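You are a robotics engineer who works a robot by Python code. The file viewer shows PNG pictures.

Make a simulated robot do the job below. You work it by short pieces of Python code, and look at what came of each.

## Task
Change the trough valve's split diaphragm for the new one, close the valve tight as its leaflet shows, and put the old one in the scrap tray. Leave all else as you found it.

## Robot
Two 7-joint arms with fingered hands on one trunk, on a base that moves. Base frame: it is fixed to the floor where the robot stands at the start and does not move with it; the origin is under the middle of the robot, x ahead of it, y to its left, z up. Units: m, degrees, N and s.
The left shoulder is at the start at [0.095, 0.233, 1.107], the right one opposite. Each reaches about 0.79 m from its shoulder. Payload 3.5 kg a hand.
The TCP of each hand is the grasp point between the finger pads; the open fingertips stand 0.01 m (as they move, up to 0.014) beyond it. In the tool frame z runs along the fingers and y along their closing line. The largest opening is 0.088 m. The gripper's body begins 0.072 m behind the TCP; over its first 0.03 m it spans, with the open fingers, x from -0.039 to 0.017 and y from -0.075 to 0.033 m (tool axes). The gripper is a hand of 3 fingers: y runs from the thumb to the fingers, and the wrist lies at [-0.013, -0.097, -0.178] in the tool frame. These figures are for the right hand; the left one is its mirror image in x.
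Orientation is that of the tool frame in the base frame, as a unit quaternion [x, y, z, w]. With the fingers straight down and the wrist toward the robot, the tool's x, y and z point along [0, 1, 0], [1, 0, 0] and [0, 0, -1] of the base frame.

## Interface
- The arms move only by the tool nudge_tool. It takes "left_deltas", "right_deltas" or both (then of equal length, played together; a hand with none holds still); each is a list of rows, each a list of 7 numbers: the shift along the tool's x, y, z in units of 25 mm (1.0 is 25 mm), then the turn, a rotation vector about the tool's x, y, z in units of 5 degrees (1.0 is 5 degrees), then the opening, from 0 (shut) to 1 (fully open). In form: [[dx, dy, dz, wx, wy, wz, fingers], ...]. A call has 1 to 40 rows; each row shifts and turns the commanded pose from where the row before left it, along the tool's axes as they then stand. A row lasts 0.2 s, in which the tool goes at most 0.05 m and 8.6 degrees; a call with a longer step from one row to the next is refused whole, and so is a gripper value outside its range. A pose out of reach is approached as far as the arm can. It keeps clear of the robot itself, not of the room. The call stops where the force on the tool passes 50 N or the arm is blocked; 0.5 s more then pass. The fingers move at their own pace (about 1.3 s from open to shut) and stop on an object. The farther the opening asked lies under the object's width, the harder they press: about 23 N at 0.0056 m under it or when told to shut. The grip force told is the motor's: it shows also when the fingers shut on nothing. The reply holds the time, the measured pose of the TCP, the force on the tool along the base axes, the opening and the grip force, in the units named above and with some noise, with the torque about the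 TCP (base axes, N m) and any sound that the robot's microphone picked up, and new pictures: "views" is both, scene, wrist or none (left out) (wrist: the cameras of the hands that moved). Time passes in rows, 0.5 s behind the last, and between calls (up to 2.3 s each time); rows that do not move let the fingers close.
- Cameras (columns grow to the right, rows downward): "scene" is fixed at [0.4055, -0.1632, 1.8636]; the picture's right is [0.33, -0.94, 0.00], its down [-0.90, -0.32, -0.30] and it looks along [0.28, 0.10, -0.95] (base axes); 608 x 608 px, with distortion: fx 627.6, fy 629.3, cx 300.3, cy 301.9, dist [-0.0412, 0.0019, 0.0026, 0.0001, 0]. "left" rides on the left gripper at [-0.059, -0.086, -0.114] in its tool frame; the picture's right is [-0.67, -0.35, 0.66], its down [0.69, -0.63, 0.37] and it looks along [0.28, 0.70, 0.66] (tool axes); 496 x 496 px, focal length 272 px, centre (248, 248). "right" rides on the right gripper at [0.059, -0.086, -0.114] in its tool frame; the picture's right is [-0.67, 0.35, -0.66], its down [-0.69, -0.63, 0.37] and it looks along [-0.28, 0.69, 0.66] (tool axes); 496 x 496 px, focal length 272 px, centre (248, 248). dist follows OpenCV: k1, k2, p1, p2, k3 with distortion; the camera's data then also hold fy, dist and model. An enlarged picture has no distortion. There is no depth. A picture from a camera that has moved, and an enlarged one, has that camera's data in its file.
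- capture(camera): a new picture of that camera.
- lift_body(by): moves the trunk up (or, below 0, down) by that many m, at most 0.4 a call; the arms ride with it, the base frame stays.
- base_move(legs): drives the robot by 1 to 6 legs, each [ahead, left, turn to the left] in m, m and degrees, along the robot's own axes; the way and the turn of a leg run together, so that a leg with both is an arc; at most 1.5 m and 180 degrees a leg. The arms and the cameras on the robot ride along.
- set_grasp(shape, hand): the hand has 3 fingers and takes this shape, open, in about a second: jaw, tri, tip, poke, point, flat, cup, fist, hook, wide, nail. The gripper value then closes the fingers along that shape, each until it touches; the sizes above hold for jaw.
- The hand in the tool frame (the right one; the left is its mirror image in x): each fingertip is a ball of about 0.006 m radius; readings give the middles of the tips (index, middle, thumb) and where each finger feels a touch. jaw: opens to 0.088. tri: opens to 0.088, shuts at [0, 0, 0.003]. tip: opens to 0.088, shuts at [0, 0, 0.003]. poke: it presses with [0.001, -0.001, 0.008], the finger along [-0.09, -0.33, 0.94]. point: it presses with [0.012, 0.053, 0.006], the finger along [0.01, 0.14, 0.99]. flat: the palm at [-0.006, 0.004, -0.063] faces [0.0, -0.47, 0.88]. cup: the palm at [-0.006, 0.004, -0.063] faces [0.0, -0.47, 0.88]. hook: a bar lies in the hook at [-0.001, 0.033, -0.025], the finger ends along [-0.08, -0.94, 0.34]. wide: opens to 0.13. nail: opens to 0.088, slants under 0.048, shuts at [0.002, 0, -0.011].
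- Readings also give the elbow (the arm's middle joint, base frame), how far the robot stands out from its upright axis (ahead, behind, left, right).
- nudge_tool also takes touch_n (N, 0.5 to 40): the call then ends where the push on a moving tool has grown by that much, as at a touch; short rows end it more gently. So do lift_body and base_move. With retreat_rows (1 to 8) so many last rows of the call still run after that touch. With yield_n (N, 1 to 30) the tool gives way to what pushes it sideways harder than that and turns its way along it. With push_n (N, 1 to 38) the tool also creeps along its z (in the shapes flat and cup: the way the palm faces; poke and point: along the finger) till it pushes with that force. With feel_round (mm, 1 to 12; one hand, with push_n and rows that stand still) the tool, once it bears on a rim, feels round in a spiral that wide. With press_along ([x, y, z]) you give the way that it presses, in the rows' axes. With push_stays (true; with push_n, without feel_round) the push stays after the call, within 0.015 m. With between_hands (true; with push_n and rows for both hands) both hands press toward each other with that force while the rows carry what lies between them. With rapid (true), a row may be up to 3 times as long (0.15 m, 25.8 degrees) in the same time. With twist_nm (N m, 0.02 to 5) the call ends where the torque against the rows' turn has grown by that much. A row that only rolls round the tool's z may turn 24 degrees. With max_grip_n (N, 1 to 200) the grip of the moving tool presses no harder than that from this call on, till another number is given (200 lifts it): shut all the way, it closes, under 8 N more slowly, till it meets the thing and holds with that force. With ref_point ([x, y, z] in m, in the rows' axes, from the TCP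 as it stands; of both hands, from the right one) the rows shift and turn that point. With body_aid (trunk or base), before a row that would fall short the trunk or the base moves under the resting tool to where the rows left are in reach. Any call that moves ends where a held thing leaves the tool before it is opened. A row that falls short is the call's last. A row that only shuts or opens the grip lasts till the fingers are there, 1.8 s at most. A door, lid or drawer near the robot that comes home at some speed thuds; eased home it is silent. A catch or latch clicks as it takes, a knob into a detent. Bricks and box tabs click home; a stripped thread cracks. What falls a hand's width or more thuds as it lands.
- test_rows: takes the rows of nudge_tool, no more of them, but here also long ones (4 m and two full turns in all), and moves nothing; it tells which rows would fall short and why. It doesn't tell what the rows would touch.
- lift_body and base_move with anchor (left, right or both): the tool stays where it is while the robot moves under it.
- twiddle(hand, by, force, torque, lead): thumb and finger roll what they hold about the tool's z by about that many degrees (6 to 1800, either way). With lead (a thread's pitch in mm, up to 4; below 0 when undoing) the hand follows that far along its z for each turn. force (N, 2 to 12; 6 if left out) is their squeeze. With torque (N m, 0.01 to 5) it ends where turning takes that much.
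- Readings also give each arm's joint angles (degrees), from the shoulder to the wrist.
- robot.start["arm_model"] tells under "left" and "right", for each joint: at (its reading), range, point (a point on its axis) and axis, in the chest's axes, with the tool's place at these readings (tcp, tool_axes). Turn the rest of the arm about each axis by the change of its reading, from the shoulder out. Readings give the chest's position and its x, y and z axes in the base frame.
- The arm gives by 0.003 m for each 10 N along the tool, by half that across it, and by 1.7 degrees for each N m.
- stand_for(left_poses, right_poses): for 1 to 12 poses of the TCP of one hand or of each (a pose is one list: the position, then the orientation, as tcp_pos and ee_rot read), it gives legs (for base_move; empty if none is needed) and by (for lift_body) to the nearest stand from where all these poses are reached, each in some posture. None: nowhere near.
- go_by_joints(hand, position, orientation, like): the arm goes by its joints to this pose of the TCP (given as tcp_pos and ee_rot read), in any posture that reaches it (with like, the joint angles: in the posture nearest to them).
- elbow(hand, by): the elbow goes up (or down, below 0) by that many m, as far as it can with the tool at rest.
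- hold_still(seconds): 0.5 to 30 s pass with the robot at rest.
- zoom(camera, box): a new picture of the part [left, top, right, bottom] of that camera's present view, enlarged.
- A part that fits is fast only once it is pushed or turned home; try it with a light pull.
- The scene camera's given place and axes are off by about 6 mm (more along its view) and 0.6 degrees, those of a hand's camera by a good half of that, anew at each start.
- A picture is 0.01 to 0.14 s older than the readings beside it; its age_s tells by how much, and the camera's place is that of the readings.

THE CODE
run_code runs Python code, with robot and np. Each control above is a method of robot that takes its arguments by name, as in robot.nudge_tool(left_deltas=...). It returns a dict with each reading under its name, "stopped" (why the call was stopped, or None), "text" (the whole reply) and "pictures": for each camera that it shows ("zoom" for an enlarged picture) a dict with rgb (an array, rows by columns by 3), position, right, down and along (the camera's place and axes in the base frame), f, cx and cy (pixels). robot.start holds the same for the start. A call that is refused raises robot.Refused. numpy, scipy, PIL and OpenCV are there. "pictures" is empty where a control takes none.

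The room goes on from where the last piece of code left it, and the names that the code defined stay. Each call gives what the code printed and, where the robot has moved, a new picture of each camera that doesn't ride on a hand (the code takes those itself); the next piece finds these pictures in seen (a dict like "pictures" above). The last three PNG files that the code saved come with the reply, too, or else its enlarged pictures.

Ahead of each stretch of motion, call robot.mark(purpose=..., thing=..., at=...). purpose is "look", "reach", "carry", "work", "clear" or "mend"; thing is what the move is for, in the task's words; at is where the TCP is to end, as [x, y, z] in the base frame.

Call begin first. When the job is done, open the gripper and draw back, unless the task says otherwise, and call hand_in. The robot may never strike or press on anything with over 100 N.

Request:
begin()

```text
The code runs in /workdir/runs/start0.
time_s: 0.0
left_tcp_pos: [0.4624, 0.1561, 1.0881]
left_ee_rot: [0.707, 0.707, -0.001, -0.001]
left_contact_force: [0.8, 0.8, -0.1]
left_moment: [0.0, -0.02, -0.03]
left_finger_gap: 0.0875
left_gripper_force: 0.1
left_shape: jaw
left_fingertips: [[-0.005, 0.0489, 0.0022], [0.0091, 0.05, 0.003], [0.0001, -0.0502, 0.0012]]
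left_joint angles: [104.8, 73.3, -55.7, 126.1, 119.9, -115.1, 114.7]
left_elbow: [0.2964, 0.4393, 1.1995]
right_tcp_pos: [0.4735, -0.2985, 1.162]
right_ee_rot: [0.707, 0.707, -0.001, -0.001]
right_contact_force: [-0.3, 0.2, -1.0]
right_moment: [0.0, 0.02, -0.02]
right_finger_gap: 0.0874
right_gripper_force: 0.3
right_shape: jaw
right_fingertips: [[0.005, 0.0491, 0.002], [-0.0095, 0.0496, 0.0033], [-0.0002, -0.0497, 0.0012]]
right_joint angles: [98.1, 93.0, -43.9, 112.7, -124.2, 112.3, -170.3]
right_elbow: [0.2038, -0.4965, 1.2023]
trunk travel left (down, up): [-0.175, 0.28]
robot x, y, heading: [0.0037, 0.0004, -0.1]
stands out: [0.538, 0.23, 0.505, 0.564]
chest position: [0.0354, -0.0011, 1.0947]
chest axes: [[0.9781, 0.0001, -0.2081], [0.0, 1.0, 0.0004], [0.2081, -0.0004, 0.9781]]
at 0 s; pictures: scene
```

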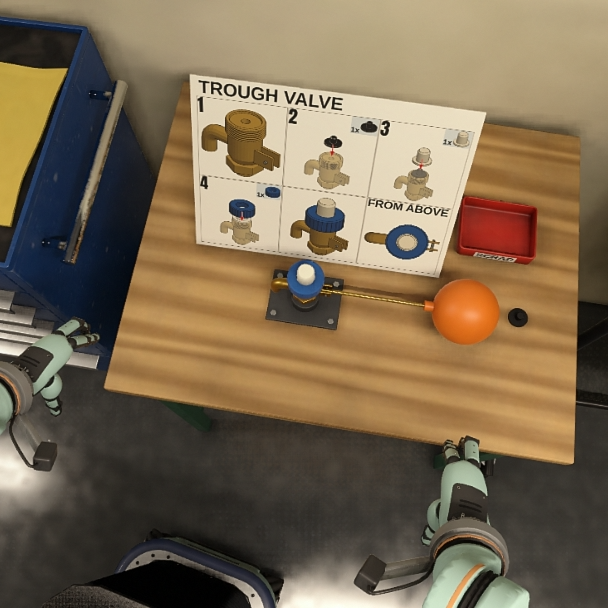

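```python
from PIL import Image
import json
print({k:v for k,v in robot.start.items() if k not in('pictures','text')})
p=robot.start['pictures']['scene']
print({k:v for k,v in p.items() if k!='rgb'})
def sv(pic,name):
    Image.fromarray(pic['rgb'].astype(np.uint8)).save(name)
z1=robot.zoom(camera='scene',box=[185,65,495,285]); sv(z1['pictures']['zoom'],'a.png')
z2=robot.zoom(camera='scene',box=[255,240,355,340]); sv(z2['pictures']['zoom'],'b.png')
z3=robot.zoom(camera='scene',box=[420,185,590,355]); sv(z3['pictures']['zoom'],'c.png')
print({k:v for k,v in z2['pictures']['zoom'].items() if k!='rgb'}, z2['pictures']['zoom']['rgb'].shape)
```

```text
{'stopped': None, 'time_s': 0.0, 'left_tcp_pos': [0.4624, 0.1561, 1.0881], 'left_ee_rot': [0.707, 0.707, -0.001, -0.001], 'left_contact_force': [0.8, 0.8, -0.1], 'left_moment': [0.0, -0.02, -0.03], 'left_finger_gap': 0.0875, 'left_gripper_force': 0.1, 'left_shape': 'jaw', 'left_fingertips': [[-0.005, 0.0489, 0.0022], [0.0091, 0.05, 0.003], [0.0001, -0.0502, 0.0012]], 'left_joint angles': [104.8, 73.3, -55.7, 126.1, 119.9, -115.1, 114.7], 'left_elbow': [0.2964, 0.4393, 1.1995], 'right_tcp_pos': [0.4735, -0.2985, 1.162], 'right_ee_rot': [0.707, 0.707, -0.001, -0.001], 'right_contact_force': [-0.3, 0.2, -1.0], 'right_moment': [0.0, 0.02, -0.02], 'right_finger_gap': 0.0874, 'right_gripper_force': 0.3, 'right_shape': 'jaw', 'right_fingertips': [[0.005, 0.0491, 0.002], [-0.0095, 0.0496, 0.0033], [-0.0002, -0.0497, 0.0012]], 'right_joint angles': [98.1, 93.0, -43.9, 112.7, -124.2, 112.3, -170.3], 'right_elbow': [0.2038, -0.4965, 1.2023], 'trunk travel left (down, up)': [-0.175, 0.28], 'robot x, y, heading': [0.0037, 0.0004, -0.1], 'stands out': [0.538, 0.23, 0.505, 0.564], 'chest position': [0.0354, -0.0011, 1.0947], 'chest axes': [[0.9781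, 0.0001, -0.2081], [0.0, 1.0, 0.0004], [0.2081, -0.0004, 0.9781]], 'arm_model': {'left': {'at': [104.77, 73.29, -55.73, 126.12, 119.89, -115.12, 114.74], 'range': [[-66.0, 170.0], [-23.0, 147.0], [-147.0, 147.0], [2.0, 144.0], [-164.0, 164.0], [-164.0, 164.0], [-172.0, 172.0]], 'point': [[0.0362, 0.1735, 0.0006], [0.0554, 0.2335, 0.0245], [0.104, 0.3013, 0.059], [0.2324, 0.4408, 0.1557], [0.263, 0.3585, 0.1942], [0.2827, 0.1699, 0.2372], [0.3242, 0.1699, 0.2012]], 'axis': [[0.0009, -0.9555, -0.2951], [-0.258, -0.2853, 0.923], [-0.5381, -0.751, -0.3826], [0.665, -0.0994, -0.7402], [-0.1011, 0.97, -0.2212], [-0.8931, 0.3615, -0.2679], [-0.7562, 0.0001, 0.6543]], 'slides': [False, False, False, False, False, False, False], 'tcp': [0.4148, 0.1572, 0.0837], 'tool_axes': [[-0.0007, 1.0, -0.001], [0.9777, 0.0009, 0.2102], [0.2102, -0.0008, -0.9777]]}, 'right': {'at': [98.06, 93.01, -43.88, 112.72, -124.18, 112.29, -170.31], 'range': [[-66.0, 170.0], [-23.0, 147.0], [-147.0, 147.0], [2.0, 144.0], [-164.0, 164.0], [-164.0, 164.0], [-172.0, 172.0]], 'point': [[0.0361, -0.1725, 0.0007], [0.0558, -0.2332, 0.0225], [0.0776, -0.316, 0.0515], [0.1447, -0.4974, 0.1399], [0.1963, -0.4511, 0.2062], [0.2789, -0.3104, 0.3119], [0.3205, -0.3104, 0.2759]], 'axis': [[-0.0011, -0.9552, 0.2959], [0.1434, -0.293, -0.9453], [0.2415, -0.916, 0.3205], [-0.7912, 0.0054, 0.6116], [0.425, 0.7239, 0.5434], [0.2824, 0.8536, -0.4377], [0.756, 0.0002, -0.6546]], 'slides': [False, False, False, False, False, False, False], 'tcp': [0.411, -0.2977, 0.1583], 'tool_axes': [[-0.0003, 1.0, -0.0001], [0.9777, 0.0004, 0.2098], [0.2098, 0.0, -0.9777]]}}}
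{'position': array([ 0.4055, -0.1632,  1.8636]), 'right': array([ 0.3333, -0.9428,  0.    ]), 'down': array([-0.8992, -0.3179, -0.3008]), 'along': array([ 0.2836,  0.1003, -0.9537]), 'f': 627.6, 'cx': 300.3, 'cy': 301.9, 'fy': 629.3, 'dist': array([-0.0412,  0.0019,  0.0026,  0.0001,  0.    ]), 'model': 'radial', 'age_s': 0.073}
{'position': array([ 0.4055, -0.1632,  1.8636]), 'right': array([ 0.3333, -0.9428,  0.    ]), 'down': array([-0.8992, -0.3179, -0.3008]), 'along': array([ 0.2836,  0.1003, -0.9537]), 'f': 3810.4, 'cx': 275.3, 'cy': 376.3, 'age_s': 0.073} (608, 608, 3)
at 0 s; pictures: a.png, b.png, c.png
```

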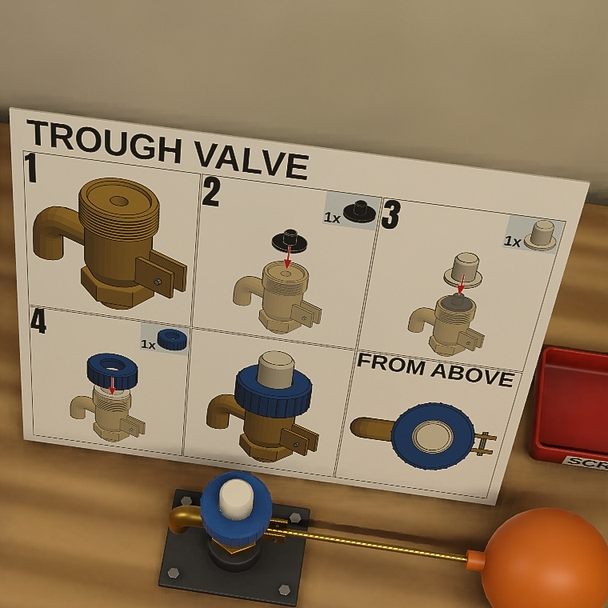

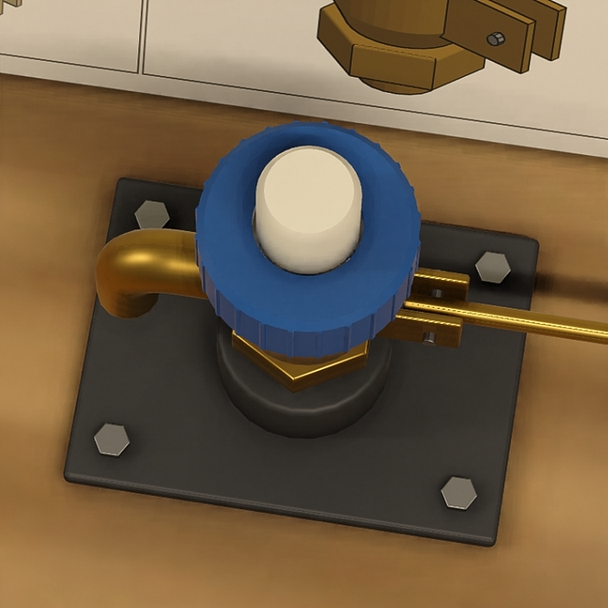

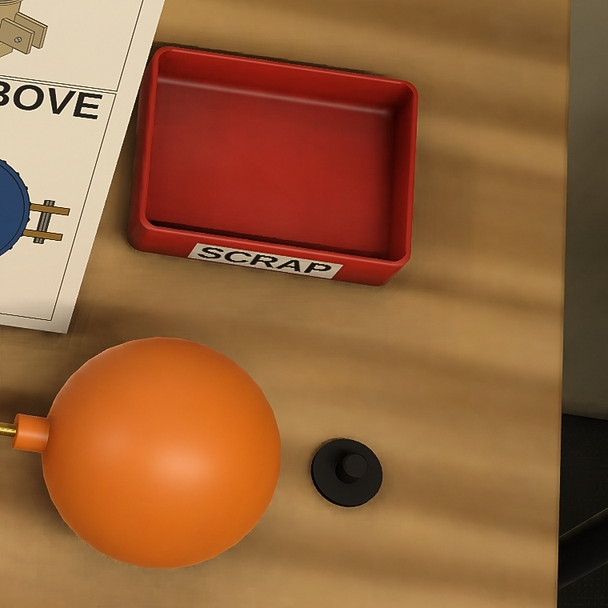

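```python
z1=robot.zoom(camera='scene',box=[280,105,385,210]); sv(z1['pictures']['zoom'],'a.png')
z2=robot.zoom(camera='scene',box=[375,110,480,215]); sv(z2['pictures']['zoom'],'b.png')
z3=robot.zoom(camera='scene',box=[192,165,372,275]); sv(z3['pictures']['zoom'],'c.png')
```

```text
at 0 s; pictures: a.png, b.png, c.png
```

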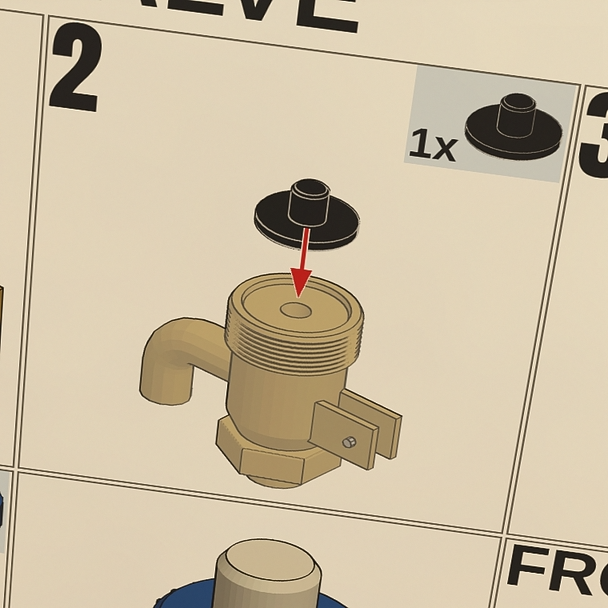

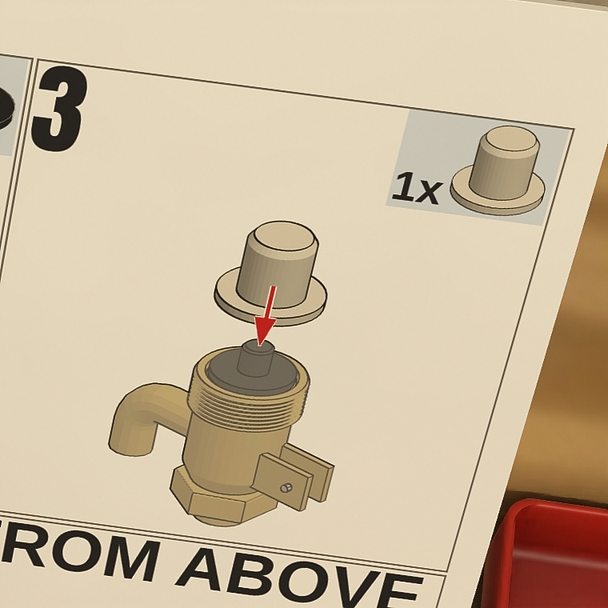

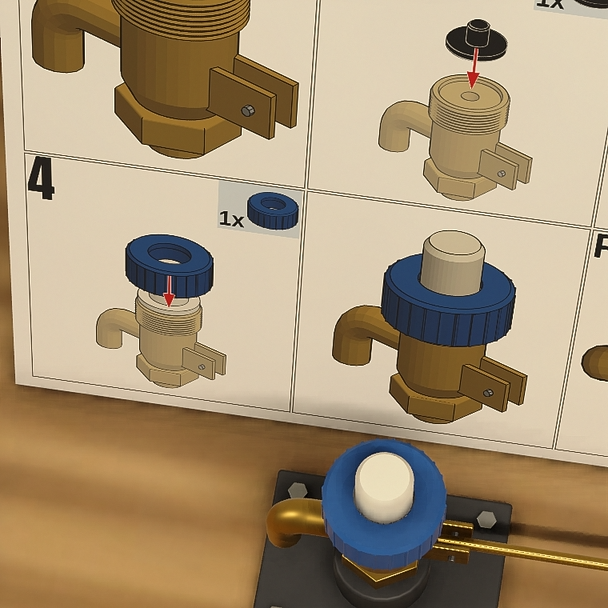

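```python
l0=robot.capture(camera='left')['pictures']['left']; r0=robot.capture(camera='right')['pictures']['right']
sv(l0,'a.png'); sv(r0,'b.png')
for q in (l0,r0): print({k:v for k,v in q.items() if k!='rgb'})
z3=robot.zoom(camera='scene',box=[495,295,540,340]); sv(z3['pictures']['zoom'],'c.png')
```

```text
{'position': array([0.3759, 0.0982, 1.2004]), 'right': array([-0.3487, -0.6699, -0.6554]), 'down': array([-0.631 ,  0.685 , -0.3644]), 'along': array([ 0.6931,  0.2865, -0.6615]), 'f': 272.3, 'cx': 248.0, 'cy': 248.0, 'age_s': 0.044}
{'position': array([ 0.3891, -0.2387,  1.2747]), 'right': array([ 0.3497, -0.6707,  0.6542]), 'down': array([-0.6302, -0.6851, -0.3655]), 'along': array([ 0.6933, -0.2845, -0.6622]), 'f': 272.3, 'cx': 248.0, 'cy': 248.0, 'age_s': 0.045}
at 0 s; pictures: a.png, b.png, c.png
```

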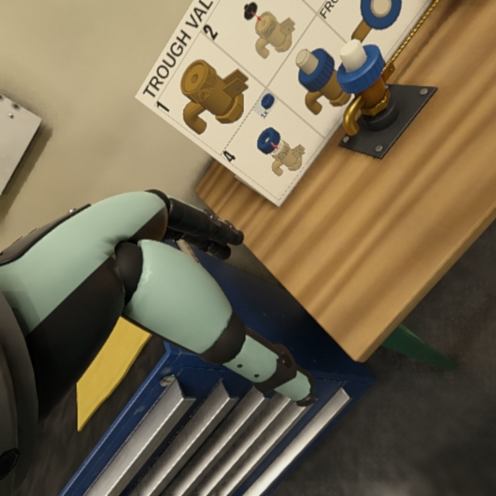

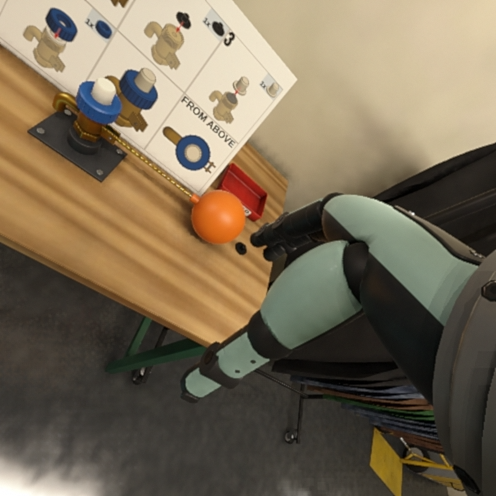

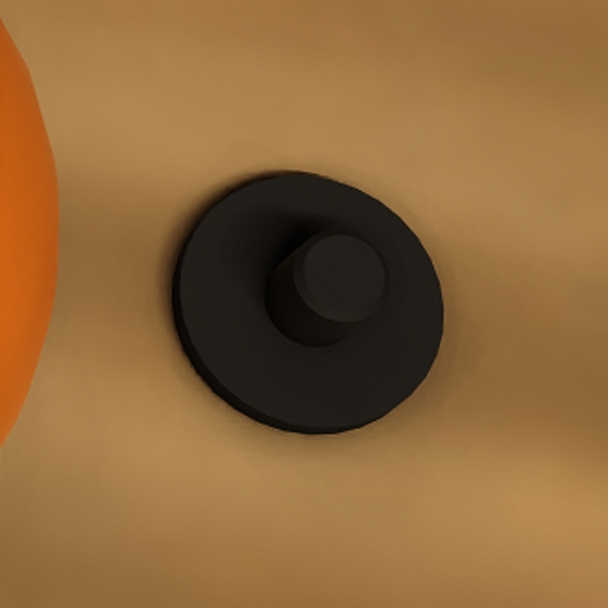

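```python
zl=robot.zoom(camera='left',box=[325,25,465,165])['pictures']['zoom']; sv(zl,'a.png')
zr=robot.zoom(camera='right',box=[15,60,145,190])['pictures']['zoom']; sv(zr,'b.png')
zr2=robot.zoom(camera='right',box=[180,160,280,260])['pictures']['zoom']; sv(zr2,'c.png')
zs=robot.zoom(camera='scene',box=[255,240,355,340])['pictures']['zoom']
zs2=robot.zoom(camera='scene',box=[420,185,590,355])['pictures']['zoom']
zs3=robot.zoom(camera='scene',box=[495,295,540,340])['pictures']['zoom']
for q in (zl,zr,zr2,zs,zs2,zs3): print(q['rgb'].shape,{k:v for k,v in q.items() if k!='rgb'})
```

```text
(496, 496, 3) {'position': array([0.3759, 0.0982, 1.2004]), 'right': array([-0.3487, -0.6699, -0.6554]), 'down': array([-0.631 ,  0.685 , -0.3644]), 'along': array([ 0.6931,  0.2865, -0.6615]), 'f': 964.6, 'cx': -272.8, 'cy': 790.1, 'age_s': 0.044}
(496, 496, 3) {'position': array([ 0.3891, -0.2387,  1.2747]), 'right': array([ 0.3497, -0.6707,  0.6542]), 'down': array([-0.6302, -0.6851, -0.3655]), 'along': array([ 0.6933, -0.2845, -0.6622]), 'f': 1038.8, 'cx': 889.0, 'cy': 717.3, 'age_s': 0.045}
(496, 496, 3) {'position': array([ 0.3891, -0.2387,  1.2747]), 'right': array([ 0.3497, -0.6707,  0.6542]), 'down': array([-0.6302, -0.6851, -0.3655]), 'along': array([ 0.6933, -0.2845, -0.6622]), 'f': 1350.4, 'cx': 337.3, 'cy': 436.5, 'age_s': 0.045}
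(608, 608, 3) {'position': array([ 0.4055, -0.1632,  1.8636]), 'right': array([ 0.3333, -0.9428,  0.    ]), 'down': array([-0.8992, -0.3179, -0.3008]), 'along': array([ 0.2836,  0.1003, -0.9537]), 'f': 3810.4, 'cx': 275.3, 'cy': 376.3, 'age_s': 0.073}
(608, 608, 3) {'position': array([ 0.4055, -0.1632,  1.8636]), 'right': array([ 0.3333, -0.9428,  0.    ]), 'down': array([-0.8992, -0.3179, -0.3008]), 'along': array([ 0.2836,  0.1003, -0.9537]), 'f': 2203.3, 'cx': -420.7, 'cy': 418.5, 'age_s': 0.073}
(608, 608, 3) {'position': array([ 0.4055, -0.1632,  1.8636]), 'right': array([ 0.3333, -0.9428,  0.    ]), 'down': array([-0.8992, -0.3179, -0.3008]), 'along': array([ 0.2836,  0.1003, -0.9537]), 'f': 8350.9, 'cx': -2600.7, 'cy': 99.2, 'age_s': 0.073}
at 0 s; pictures: a.png, b.png, c.png
```

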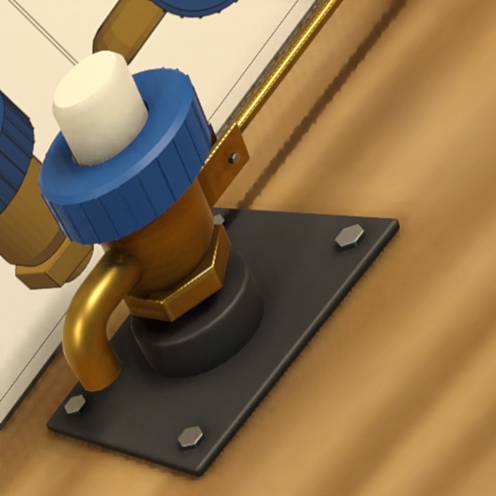

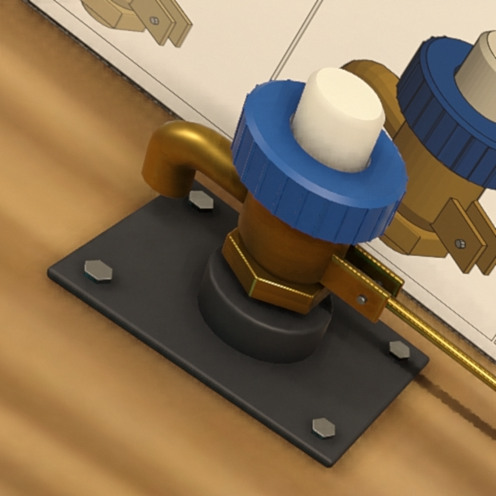

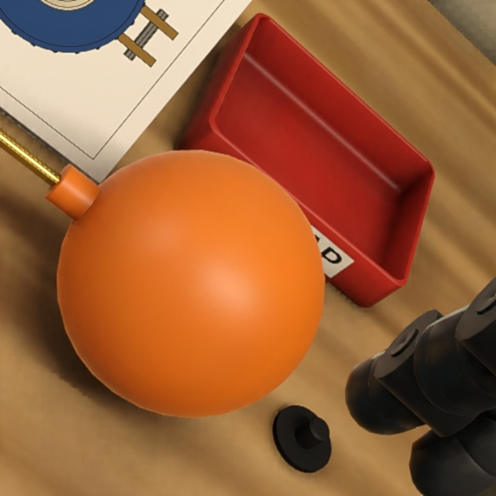

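```python
import cv2
def ray(p,u,v):
    if 'dist' in p and p.get('dist') is not None:
        K=np.array([[p['f'],0,p['cx']],[0,p.get('fy',p['f']),p['cy']],[0,0,1]])
        x,y=cv2.undistortPoints(np.array([[[u,v]]],float),K,np.array(p['dist']))[0,0]
    else:
        x=(u-p['cx'])/p['f']; y=(v-p['cy'])/p['f']
    d=p['along']+x*p['right']+y*p['down']
    return np.array(p['position']),d/np.linalg.norm(d)
def tri(*obs):
    A=np.zeros((3,3));b=np.zeros(3);rs=[]
    for p,u,v in obs:
        o,d=ray(p,u,v);M=np.eye(3)-np.outer(d,d);A+=M;b+=M@o;rs.append((o,M))
    X=np.linalg.solve(A,b)
    return X.round(4),[round(float(np.linalg.norm(M@(X-o))),4) for o,M in rs]
def onz(p,u,v,z):
    o,d=ray(p,u,v);return (o+d*(z-o[2])/d[2])
def proj(p,X):
    d=np.array(X)-p['position'];z=d@p['along']
    return np.array([p['cx']+p['f']*(d@p['right'])/z,p['cy']+p['f']*(d@p['down'])/z])
print('bolt near left',tri((zs,112,439),(zl,190,436),(zr,98,270)))
print('bolt near right',tri((zs,459,492),(zl,349,236),(zr,323,427)))
print('bolt far left',tri((zs,152,215),(zl,75,403),(zr,201,199)))
print('bolt far right',tri((zs,492,266),(zr,399,349)))
print('plunger top',tri((zs,309,191),(zl,88,80),(zr,345,95)))
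print('corner nl',tri((zs,65,478),(zl,201,472),(zr,48,271)))
print('corner nr',tri((zs,496,543),(zl,399,222),(zr,329,464)))
print('diaph top',tri((zs3,343,276),(zr2,319,430)))
print('diaph disc',tri((zs3,310,300),(zr2,303,438)))
print('ball',tri((zs2,161,452),(zr2,191,283)))
print('tray far right',tri((zs2,416,83),(zr2,433,168)))
print('tray near right',tri((zs2,408,262),(zr2,401,286)))
print('tray far left',tri((zs2,157,47),(zr2,260,15)))
print('tray near left',tri((zs2,140,228),(zr2,213,127)))
s0=robot.start['pictures']['scene']
print('leaflet tl',tri((s0,190,74),(l0,215,-1)) )
print('leaflet bl',tri((s0,197,243),(l0,279,206)) )
print('leaflet tl',tri((s0,190,74),(l0,136,96)) )
print('leaflet tr',tri((s0,486,112),(r0,297,82)) )
print('leaflet br',tri((s0,440,277),(r0,201,196)) )
print('table nl',tri((s0,105,388),(l0,360,361)) )
```

```text
bolt near left (array([ 0.6769, -0.0204,  0.8601]), [0.0049, 0.0052, 0.003])
bolt near right (array([ 0.6942, -0.1141,  0.8607]), [0.0052, 0.0051, 0.0021])
bolt far left (array([ 0.7408, -0.0084,  0.8611]), [0.004, 0.0052, 0.0028])
bolt far right (array([ 0.7521, -0.1051,  0.868 ]), [0.0009, 0.0009])
plunger top (array([ 0.7171, -0.0611,  0.9851]), [0.0029, 0.004, 0.0015])
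corner nl (array([ 0.6635, -0.0118,  0.8553]), [0.0049, 0.0046, 0.0033])
corner nr (array([ 0.6852, -0.1274,  0.856 ]), [0.0055, 0.005, 0.0018])
diaph top (array([ 0.7984, -0.4041,  0.8783]), [0.0042, 0.0042])
diaph disc (array([ 0.798 , -0.4035,  0.8681]), [0.0042, 0.0042])
ball (array([ 0.7555, -0.3097,  0.9265]), [0.0035, 0.0035])
tray far right (array([ 0.9959, -0.3843,  0.8842]), [0.0047, 0.0047])
tray near right (array([ 0.9014, -0.4011,  0.8868]), [0.0048, 0.0048])
tray far left (array([ 0.9735, -0.2625,  0.8817]), [0.0021, 0.0021])
tray near left (array([ 0.8731, -0.2795,  0.8912]), [0.0013, 0.0013])
leaflet tl (array([0.8195, 0.0762, 1.1611]), [0.0766, 0.0766])
leaflet bl (array([0.7437, 0.1472, 0.866 ]), [0.0025, 0.0025])
leaflet tl (array([0.8946, 0.1763, 1.118 ]), [0.0003, 0.0003])
leaflet tr (array([ 0.9814, -0.2346,  1.108 ]), [0.0024, 0.0024])
leaflet br (array([ 0.8197, -0.263 ,  0.8721]), [0.0027, 0.0027])
table nl (array([0.4614, 0.1856, 0.8778]), [0.0007, 0.0007])
at 0 s; pictures: none, as the robot has not moved
```

```python
from scipy.spatial.transform import Rotation as Rot
from scipy.optimize import least_squares
AM=robot.start['arm_model']
def fk_chest(hand,q,full=False):
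    m=AM[hand]; R=np.eye(3); t=np.zeros(3); pts=[]
    for i in range(7):
        a=np.array(m['axis'][i]);a/=np.linalg.norm(a);p=np.array(m['point'][i])
        pts.append(R@p+t)
        Ri=Rot.from_rotvec(a*np.radians(q[i]-m['at'][i])).as_matrix()
        ti=p-Ri@p
        t=R@ti+t; R=R@Ri
    P=R@np.array(m['tcp'])+t; A=R@np.array(m['tool_axes']).T
    return (P,A,pts) if full else (P,A)
C0=np.array(robot.start['chest position']); CA0=np.array(robot.start['chest axes']).T
for h in('left','right'):
    P,A=fk_chest(h,AM[h]['at']); print(C0+CA0@P, (CA0@A).round(3))
def Rdown(yaw,tilt=0):
    # yaw: ccw from above of the standard fingers-down pose
    R0=np.array([[0,1,0],[1,0,0],[0,0,-1.]]).T
    return Rot.from_euler('z',yaw,degrees=True).as_matrix()@R0
def quat(R): return Rot.from_matrix(R).as_quat()
def ik(hand,P,R,q0,C=C0,CA=CA0,w=0.0005):
    rg=np.array(AM[hand]['range'])
    Pc=CA.T@(np.array(P)-C); Rc=CA.T@R
    def f(q):
        p,A=fk_chest(hand,q)
        return np.r_[(p-Pc)*10,Rot.from_matrix(A@Rc.T).as_rotvec(),w*np.radians(q-q0)]
    s=least_squares(f,np.clip(q0,rg[:,0]+3.1,rg[:,1]-3.1),bounds=(rg[:,0]+3,rg[:,1]-3),max_nfev=60)
    return s.x,np.linalg.norm(s.fun[:3])/10,np.degrees(np.linalg.norm(s.fun[3:6]))
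V=np.array([0.717,-0.061,0.957])
for nm,(u,v,z) in {'base front':(200,540,0.25),'base front2':(270,580,0.25),'cab corner':(108,330,0.2),'cab top':(128,85,0.9),'cab handle':(70,262,0.9),'table nr':(574,463,0.855),'table nl':(105,388,0.855),'table fr':(580,136,0.855),'leg l':(205,428,0.05),'leg r':(450,465,0.05)}.items():
    print(nm,onz(s0,u,v,z).round(3))
LP=[list(V)+list(quat(Rdown(y))) for y in(-90,-45,0,30)]
RP=[[0.717,-0.061,0.95]+list(quat(Rdown(30))),[0.798,-0.403,0.865]+list(quat(Rdown(30))),[0.92,-0.335,0.89]+list(quat(Rdown(10)))]
print(robot.stand_for(left_poses=LP,right_poses=RP)['text'])
print(robot.stand_for(right_poses=RP)['text'])
print(robot.stand_for(left_poses=LP)['text'])
```

```text
[0.45853385 0.156108   1.09030997] [[-0.001  1.     0.002]
 [ 1.     0.001 -0.   ]
 [-0.     0.002 -1.   ]]
[ 0.47034133 -0.29882222  1.16388505] [[-0.     1.     0.002]
 [ 1.     0.     0.   ]
 [ 0.     0.002 -1.   ]]
base front [0.237 0.035 0.25 ]
base front2 [ 0.21  -0.156  0.25 ]
cab corner [0.648 0.484 0.2  ]
cab top [0.978 0.373 0.9  ]
cab handle [0.631 0.32  0.9  ]
table nr [ 0.6   -0.551  0.855]
table nl [0.462 0.193 0.855]
table fr [ 1.185 -0.441  0.855]
leg l [0.5   0.159 0.05 ]
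leg r [ 0.634 -0.529  0.05 ]
legs: [[0.225, -0.075, 0.0]]
by: -0.1
legs: [[0.225, -0.075, 0.0]]
by: -0.1
legs: [[0.225, 0.0, 0.0]]
by: 0.0
at 0 s; pictures: scene
```

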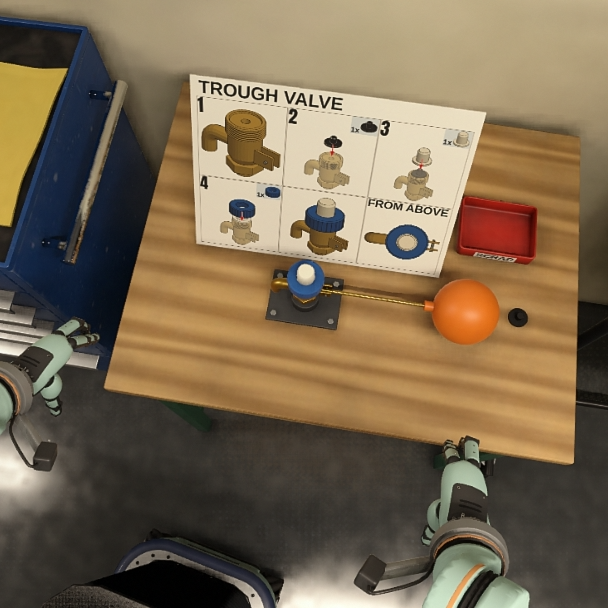

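```python
def chest_at(bx,by,hd,dz):
    Rz=Rot.from_euler('z',hd,degrees=True).as_matrix()
    return np.array([bx,by,0])+Rz@(C0-[0.0037,0,0])+[0,0,dz], Rz@CA0
def sweep(hand,P,C,CA,y0,q0=None,step=10):
    q=np.array(AM[hand]['at']) if q0 is None else q0
    q,e,er=ik(hand,P,Rdown(y0),q,C,CA)
    if e>0.002 or er>1: return None
    out={y0:q}
    for s in(1,-1):
        qq=q.copy();y=y0
        while abs(y)<300:
            y+=s*step
            q2,e,er=ik(hand,P,Rdown(y),qq,C,CA)
            if e>0.002 or er>1 or np.abs(q2-qq).max()>45:break
            qq=q2;out[y]=qq
    return out
for (bx,by,hd,dz) in [(0.225,-0.075,0,-0.1),(0.225,-0.075,0,0),(0.24,-0.15,10,0),(0.24,-0.15,10,-0.1),(0.26,-0.15,10,-0.05),(0.26,-0.2,10,-0.05)]:
    C,CA=chest_at(bx,by,hd,dz)
    print((bx,by,hd,dz))
    for h,y0 in(('left',-30),('right',30)):
        o=sweep(h,V,C,CA,y0)
        print('  ',h,'valve',None if o is None else (min(o),max(o)))
    for nm,P,y0 in(('new',[0.798,-0.403,0.865],30),('tray',[0.92,-0.335,0.89],10)):
        o=sweep('right',P,C,CA,y0); print('  ',nm,None if o is None else (min(o),max(o)))
```

```text
(0.225, -0.075, 0, -0.1)
   left valve (-130, 70)
   right valve (-130, 50)
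   new None
   tray None
(0.225, -0.075, 0, 0)
   left valve (-150, 70)
   right valve (-300, 60)
   new None
   tray (-80, 10)
(0.24, -0.15, 10, 0)
   left valve (-140, 80)
   right valve (-300, 70)
   new (-300, 30)
   tray (-110, 20)
(0.24, -0.15, 10, -0.1)
   left valve (-120, 80)
   right valve (-300, 60)
   new None
   tray (-110, 20)
(0.26, -0.15, 10, -0.05)
   left valve (-130, 80)
   right valve (-300, 70)
   new (-300, 30)
   tray (-130, 20)
(0.26, -0.2, 10, -0.05)
   left valve (-120, 80)
   right valve (-300, 70)
   new (-300, 30)
   tray (-120, 30)
at 0 s; pictures: none, as the robot has not moved
```

```python
np.set_printoptions(suppress=True,linewidth=150,precision=4)
C,CA=chest_at(0.25,-0.15,10,-0.0)
for h,y0 in(('left',-30),('right',30)):
    o=sweep(h,V,C,CA,y0)
    for y in sorted(o):
        if y%20==0:
            P,A,pts=fk_chest(h,o[y],True)
            print(h,y,o[y].round(0),(C+CA@pts[3]).round(2),(C+CA@pts[5]).round(2))
for nm,P,y0 in(('new',[0.798,-0.403,0.865],20),('tray',[0.92,-0.335,0.89],10)):
    o=sweep('right',P,C,CA,y0)
    for y in sorted(o):
        if y>=-60: print(nm,y,o[y].round(0))
```

```text
left -140 [  89.   27.  -50.   71.  161. -132.  -34.] [0.59 0.17 1.06] [ 0.8  -0.01  1.13]
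left -120 [  85.   33.  -47.   80.  147. -115.  -26.] [0.58 0.21 1.05] [0.78 0.02 1.13]
left -100 [  81.   37.  -46.   90.  134. -101.  -12.] [0.56 0.23 1.04] [0.75 0.03 1.13]
left -80 [ 80.  42. -47. 100. 119. -89.   6.] [0.55 0.25 1.04] [0.71 0.04 1.13]
left -60 [ 81.  46. -50. 109. 105. -83.  30.] [0.54 0.27 1.05] [0.68 0.03 1.13]
left -40 [ 84.  47. -55. 115.  93. -85.  59.] [0.54 0.27 1.07] [0.65 0.01 1.13]
left -20 [ 90.  46. -61. 118.  88. -95.  90.] [0.55 0.26 1.09] [ 0.63 -0.02  1.13]
left 0 [  98.   43.  -69.  118.   92. -107.  119.] [0.57 0.23 1.12] [ 0.62 -0.05  1.13]
left 20 [ 109.   40.  -80.  114.  102. -114.  146.] [0.58 0.2  1.17] [ 0.62 -0.08  1.13]
left 40 [ 122.   34.  -94.  107.  115. -112.  164.] [0.57 0.15 1.22] [ 0.63 -0.11  1.13]
left 60 [ 139.   24. -113.   98.  131.  -97.  169.] [0.55 0.08 1.29] [ 0.66 -0.14  1.13]
left 80 [ 149.   13. -129.   88.  154.  -91.  169.] [0.52 0.01 1.3 ] [ 0.69 -0.15  1.13]
right -300 [  70.   30.  -35.  113. -161.  112.  168.] [ 0.66 -0.39  0.98] [ 0.68 -0.15  1.13]
right -280 [  65.   21.  -24.  106. -161.  121.  136.] [ 0.64 -0.36  0.94] [ 0.71 -0.16  1.13]
right -260 [  66.   15.  -18.   98. -161.  132.  107.] [ 0.63 -0.33  0.94] [ 0.75 -0.15  1.13]
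right -240 [  70.   14.  -17.   88. -160.  142.   81.] [ 0.64 -0.32  0.96] [ 0.78 -0.14  1.13]
right -220 [  76.   15.  -23.   78. -155.  149.   58.] [ 0.65 -0.31  0.99] [ 0.8  -0.11  1.13]
right -200 [  84.   18.  -35.   68. -146.  152.   36.] [ 0.67 -0.31  1.03] [ 0.81 -0.08  1.13]
right -180 [  94.   19.  -52.   60. -137.  156.   11.] [ 0.67 -0.29  1.07] [ 0.81 -0.05  1.13]
right -160 [ 104.   18.  -71.   54. -131.  160.  -15.] [ 0.67 -0.27  1.12] [ 0.8  -0.02  1.13]
right -140 [ 112.   16.  -86.   53. -127.  161.  -38.] [ 0.66 -0.25  1.15] [0.78 0.01 1.13]
right -120 [ 116.   15.  -92.   57. -130.  160.  -56.] [ 0.65 -0.24  1.17] [0.75 0.03 1.13]
right -100 [ 119.   15.  -94.   65. -132.  154.  -66.] [ 0.64 -0.24  1.18] [0.72 0.04 1.13]
right -80 [ 121.   18.  -93.   75. -134.  146.  -73.] [ 0.65 -0.25  1.19] [0.69 0.03 1.13]
right -60 [ 121.   21.  -92.   85. -137.  138.  -79.] [ 0.65 -0.26  1.2 ] [0.66 0.02 1.13]
right -40 [ 120.   26.  -91.   95. -140.  128.  -85.] [ 0.66 -0.29  1.21] [ 0.63 -0.01  1.13]
right -20 [ 119.   32.  -89.  105. -143.  118.  -93.] [ 0.66 -0.31  1.21] [ 0.62 -0.04  1.13]
right 0 [ 116.   38.  -87.  112. -145.  106. -102.] [ 0.67 -0.35  1.2 ] [ 0.62 -0.07  1.13]
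right 20 [ 112.   44.  -84.  116. -144.   92. -115.] [ 0.67 -0.39  1.19] [ 0.63 -0.11  1.13]
right 40 [ 107.   49.  -81.  117. -137.   77. -132.] [ 0.67 -0.42  1.17] [ 0.65 -0.13  1.13]
right 60 [ 104.   52.  -80.  114. -122.   63. -154.] [ 0.67 -0.44  1.16] [ 0.68 -0.15  1.13]
new -60 [  85.   76.  -82.  115. -161.  120.  -91.]
new -50 [  83.   79.  -81.  118. -161.  113.  -95.]
new -40 [  79.   82.  -77.  121. -161.  105. -100.]
new -30 [  71.   85.  -69.  122. -161.   99. -108.]
new -20 [  57.   85.  -53.  123. -161.   94. -119.]
new -10 [  52.   87.  -48.  123. -156.   84. -125.]
new 0 [  48.   89.  -45.  122. -149.   73. -132.]
new 10 [  46.   91.  -43.  121. -141.   63. -141.]
new 20 [  45.   93.  -43.  118. -130.   54. -153.]
new 30 [  54.   96.  -55.  116. -116.   44. -166.]
tray -60 [  95.   55.  -85.   78. -154.  115. -103.]
tray -50 [  93.   58.  -82.   83. -156.  109. -108.]
tray -40 [  90.   61.  -78.   87. -156.  104. -113.]
tray -30 [  85.   63.  -73.   90. -156.   98. -120.]
tray -20 [  82.   65.  -69.   92. -154.   91. -127.]
tray -10 [  78.   67.  -65.   93. -151.   84. -134.]
tray 0 [  75.   69.  -61.   93. -145.   77. -143.]
tray 10 [  73.   70.  -59.   92. -138.   70. -154.]
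tray 20 [  79.   73.  -68.   90. -124.   59. -163.]
at 0 s; pictures: none, as the robot has not moved
```

```python
za=robot.zoom(camera='scene',box=[0,300,308,608])['pictures']['zoom']; sv(za,'a.png')
zb=robot.zoom(camera='scene',box=[0,10,330,340])['pictures']['zoom']; sv(zb,'b.png')
zc=robot.zoom(camera='left',box=[40,180,356,496])['pictures']['zoom']; sv(zc,'c.png')
print('leg l',tri((s0,207,428),(l0,452,366)))
print('leg r',tri((s0,445,462),(r0,112,368)))
```

```text
leg l (array([ 0.5128,  0.1678, -0.0029]), [0.01, 0.01])
leg r (array([ 0.6281, -0.4938,  0.1282]), [0.0045, 0.0045])
at 0 s; pictures: a.png, b.png, c.png
```

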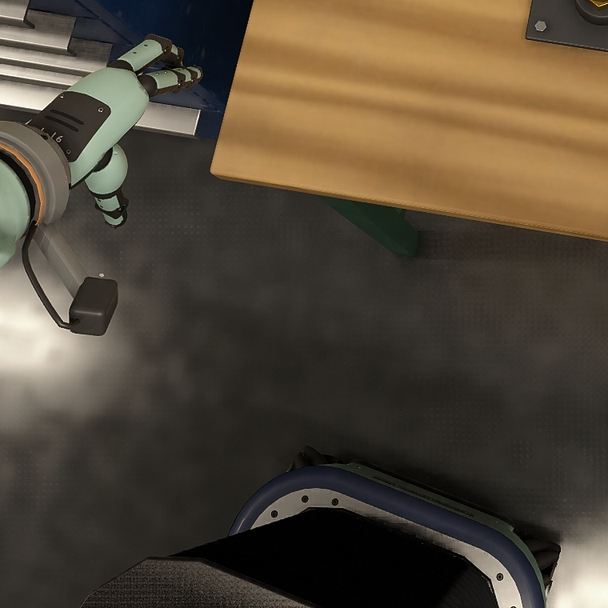

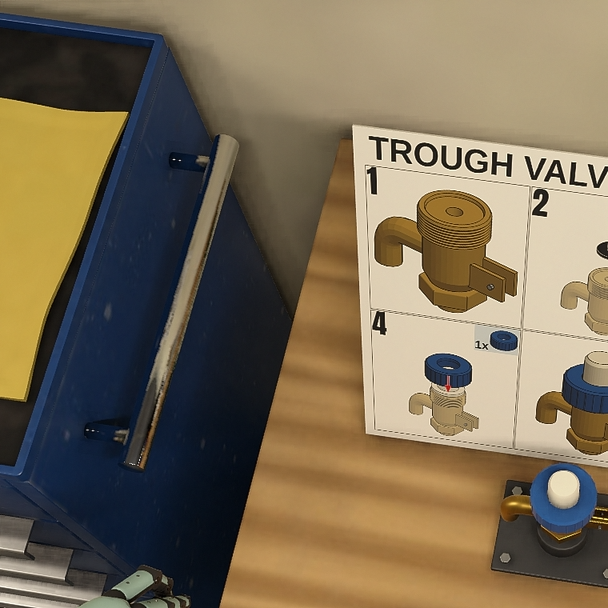

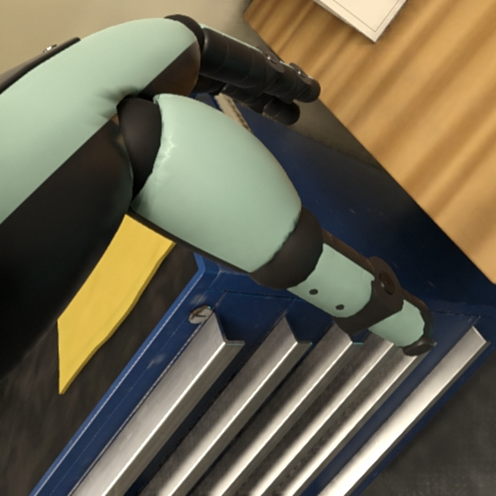

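```python
print('cab corner',tri((zb,20,476),(zc,197,255)))
print('cloth corner',tri((zb,27,400),(zc,174,243)))
for z in (0.1,0.2,0.3):
    print(z,onz(za,310,448,z),onz(za,558,545,z),onz(za,230,535,z),onz(za,430,488,z))
for z in (0.85,0.9,0.95): print('handle',onz(zb,135,468,z))
C,CA=chest_at(0.24,-0.15,10,0)
print(C)
```

```text
cab corner (array([0.5704, 0.3495, 1.0014]), [0.0049, 0.0049])
cloth corner (array([0.6344, 0.4025, 0.9736]), [0.0054, 0.0054])
0.1 [0.2058 0.1749 0.1   ] [ 0.2041 -0.185   0.1   ] [0.0697 0.232  0.1   ] [0.213 0.002 0.1  ]
0.2 [0.2171 0.1558 0.2   ] [ 0.2155 -0.1838  0.2   ] [0.0887 0.2096 0.2   ] [ 0.2239 -0.0074  0.2   ]
0.3 [0.2284 0.1366 0.3   ] [ 0.2269 -0.1826  0.3   ] [0.1078 0.1872 0.3   ] [ 0.2349 -0.0167  0.3   ]
handle [0.6403 0.3449 0.85  ]
handle [0.6288 0.3199 0.9   ]
handle [0.6172 0.2948 0.95  ]
[ 0.2714 -0.1456  1.0947]
at 0 s; pictures: none, as the robot has not moved
```

```python
for st in [(0.25,-0.19,8,0),(0.25,-0.2,4,0),(0.25,-0.22,12,0)]:
    C,CA=chest_at(*st); print(st)
    o=sweep('left',V,C,CA,-30)
    for y in sorted(o):
        if y%40==0 or y==min(o):
            P,A,pts=fk_chest('left',o[y],True)
            print('  ',y,o[y].round(0),(C+CA@pts[3]).round(2))
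    for nm,P,y0 in(('valve',[0.717,-0.061,0.95],0),('new',[0.798,-0.403,0.865],10),('tray',[0.93,-0.335,0.875],0)):
        o=sweep('right',P,C,CA,y0); print('  ',nm,None if o is None else (min(o),max(o),o[y0].round(0)))
```

```text
(0.25, -0.19, 8, 0)
   -130 [  84.   39.  -48.   80.  157. -125.  -31.] [0.58 0.18 1.06]
   -120 [  81.   41.  -45.   85.  151. -117.  -26.] [0.57 0.2  1.05]
   -80 [ 75.  50. -42. 103. 123. -91.   3.] [0.54 0.24 1.04]
   -40 [ 78.  56. -50. 119.  96. -85.  55.] [0.53 0.26 1.07]
   0 [  92.   53.  -65.  123.   92. -107.  116.] [0.55 0.23 1.11]
   40 [ 120.   44.  -94.  114.  113. -113.  164.] [0.57 0.15 1.22]
   80 [ 149.   21. -132.   96.  149.  -87.  169.] [0.53 0.   1.32]
   valve (-300, 70, array([ 126.,   27.,  -97.,  101., -132.,   92.,  -95.]))
   new (-300, 40, array([  65.,   84.,  -61.,  121., -146.,   68., -135.]))
   tray (-100, 30, array([  84.,   60.,  -72.,   86., -144.,   74., -138.]))
(0.25, -0.2, 4, 0)
   -130 [  80.   46.  -46.   86.  158. -123.  -31.] [0.58 0.19 1.06]
   -120 [  78.   48.  -44.   90.  152. -116.  -26.] [0.57 0.2  1.05]
   -80 [ 71.  57. -40. 108. 124. -89.   3.] [0.54 0.25 1.04]
   -40 [ 74.  64. -47. 123.  97. -83.  55.] [0.53 0.26 1.07]
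   0 [  88.   60.  -62.  128.   93. -108.  117.] [0.56 0.23 1.11]
   40 [ 119.   51.  -95.  119.  113. -114.  166.] [0.58 0.15 1.22]
   80 [ 151.   25. -137.  102.  147.  -83.  169.] [ 0.53 -0.01  1.33]
   valve (-100, 70, array([ 125.,   21.,  -94.,   95., -133.,   92.,  -99.]))
   new (-300, 40, array([  72.,   77.,  -67.,  118., -147.,   70., -136.]))
   tray (-90, 30, array([  88.,   52.,  -75.,   80., -143.,   73., -139.]))
(0.25, -0.22, 12, 0)
   -130 [  85.   36.  -48.   75.  160. -130.  -33.] [0.56 0.16 1.06]
   -120 [  84.   39.  -47.   79.  153. -121.  -30.] [0.55 0.18 1.06]
   -80 [ 76.  48. -43.  99. 126. -93.  -2.] [0.51 0.22 1.04]
   -40 [ 79.  55. -50. 115.  98. -83.  47.] [0.5  0.24 1.07]
   0 [  91.   52.  -63.  121.   90. -104.  108.] [0.52 0.22 1.11]
   40 [ 116.   44.  -90.  113.  110. -114.  159.] [0.55 0.15 1.21]
   80 [ 146.   23. -128.   95.  144.  -90.  169.] [0.52 0.01 1.31]
   valve (-130, 70, array([ 128.,   26., -100.,   99., -129.,   91.,  -93.]))
   new (-300, 40, array([  66.,   87.,  -64.,  125., -149.,   70., -129.]))
   tray (-100, 30, array([  82.,   62.,  -71.,   90., -147.,   77., -135.]))
at 0 s; pictures: none, as the robot has not moved
```

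```python
robot.mark(purpose='reach',thing='trough valve',at=[0.666,0.038,1.088])
r=robot.base_move(legs=[[0.223,-0.234,12]])
print(r['text'])
S=dict(r)
l1=robot.capture(camera='left')['pictures']['left']; r1=robot.capture(camera='right')['pictures']['right']
sv(l1,'a.png'); sv(r1,'b.png')
```

```text
time_s: 2.6
left_tcp_pos: [0.6697, 0.0395, 1.0862]
left_ee_rot: [0.628, 0.778, -0.001, -0.002]
left_contact_force: [0.5, 0.1, 0.0]
left_moment: [-0.04, 0.05, 0.02]
left_finger_gap: 0.0875
left_gripper_force: 0.1
left_shape: jaw
left_fingertips: [[-0.005, 0.0489, 0.0022], [0.0091, 0.05, 0.003], [0.0001, -0.0502, 0.0012]]
left_joint angles: [104.8, 73.3, -55.8, 126.1, 120.0, -115.1, 114.7]
left_elbow: [0.4456, 0.281, 1.1995]
right_tcp_pos: [0.7782, -0.4011, 1.1604]
right_ee_rot: [0.627, 0.779, -0.002, -0.002]
right_contact_force: [0.2, 0.1, 0.3]
right_moment: [0.02, -0.01, -0.01]
right_finger_gap: 0.0875
right_gripper_force: 0.0
right_shape: jaw
right_fingertips: [[0.005, 0.0491, 0.002], [-0.0095, 0.0496, 0.0033], [-0.0002, -0.0497, 0.0012]]
right_joint angles: [98.0, 93.0, -43.9, 112.7, -124.1, 112.3, -170.3]
right_elbow: [0.5562, -0.6519, 1.2007]
trunk travel left (down, up): [-0.175, 0.28]
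robot x, y, heading: [0.2494, -0.2128, 12.3]
stands out: [0.539, 0.25, 0.504, 0.565]
chest position: [0.2862, -0.2028, 1.0944]
chest axes: [[0.9557, 0.2071, -0.209], [-0.2115, 0.9774, 0.0012], [0.2045, 0.0431, 0.9779]]
at 3 s; pictures: scene, a.png, b.png
```

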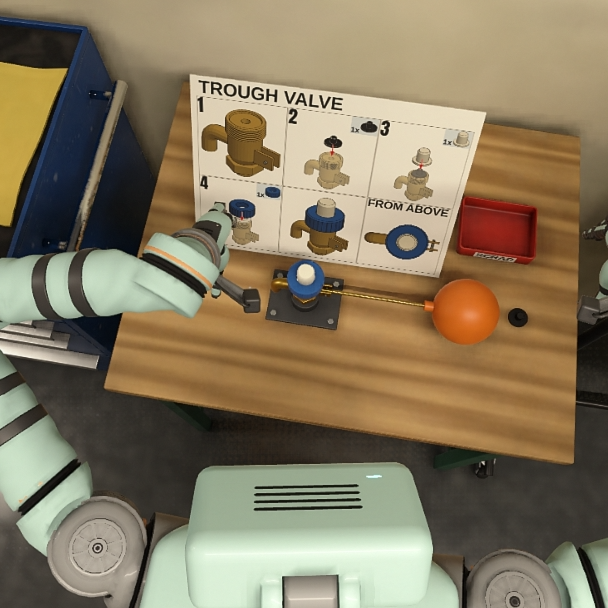

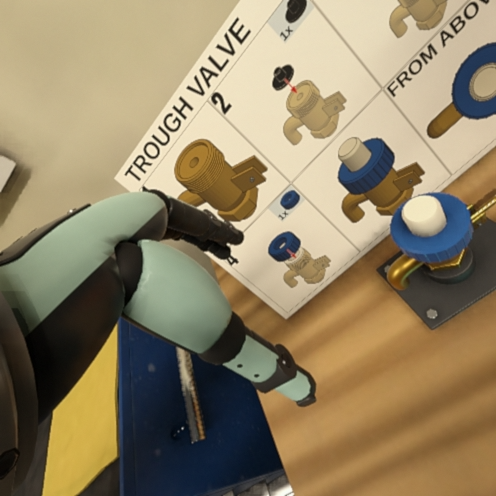

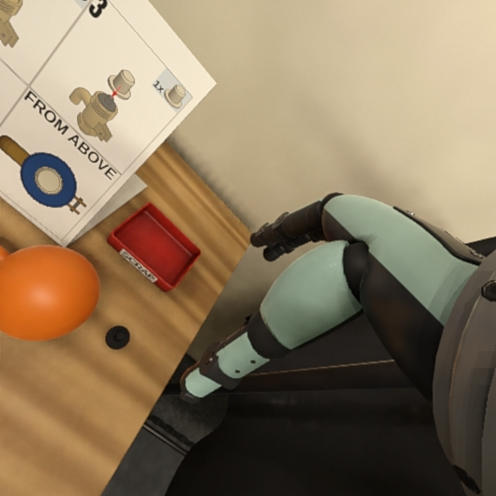

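```python
zl1=robot.zoom(camera='left',box=[356,185,496,335])['pictures']['zoom']; sv(zl1,'a.png')
zr1=robot.zoom(camera='right',box=[70,190,240,360])['pictures']['zoom']; sv(zr1,'b.png')
zr1b=robot.zoom(camera='right',box=[90,310,145,365])['pictures']['zoom']; sv(zr1b,'c.png')
for q in (zl1,zr1,zr1b): print(q['rgb'].shape,{k:v for k,v in q.items() if k!='rgb'})
```

```text
(496, 496, 3) {'position': array([ 0.5975, -0.0345,  1.1995]), 'right': array([-0.2003, -0.7283, -0.6553]), 'down': array([-0.7625,  0.5358, -0.3625]), 'along': array([ 0.6152,  0.4271, -0.6628]), 'f': 900.3, 'cx': -324.1, 'cy': 208.3, 'age_s': 0.055}
(496, 496, 3) {'position': array([ 0.6819, -0.362 ,  1.2739]), 'right': array([ 0.4864, -0.5806,  0.653 ]), 'down': array([-0.4716, -0.8036, -0.3633]), 'along': array([ 0.7356, -0.1313, -0.6646]), 'f': 794.4, 'cx': 519.3, 'cy': 169.2, 'age_s': 0.056}
(496, 496, 3) {'position': array([ 0.6819, -0.362 ,  1.2739]), 'right': array([ 0.4864, -0.5806,  0.653 ]), 'down': array([-0.4716, -0.8036, -0.3633]), 'along': array([ 0.7356, -0.1313, -0.6646]), 'f': 2455.3, 'cx': 1424.9, 'cy': -559.1, 'age_s': 0.056}
at 3 s; pictures: a.png, b.png, c.png
```

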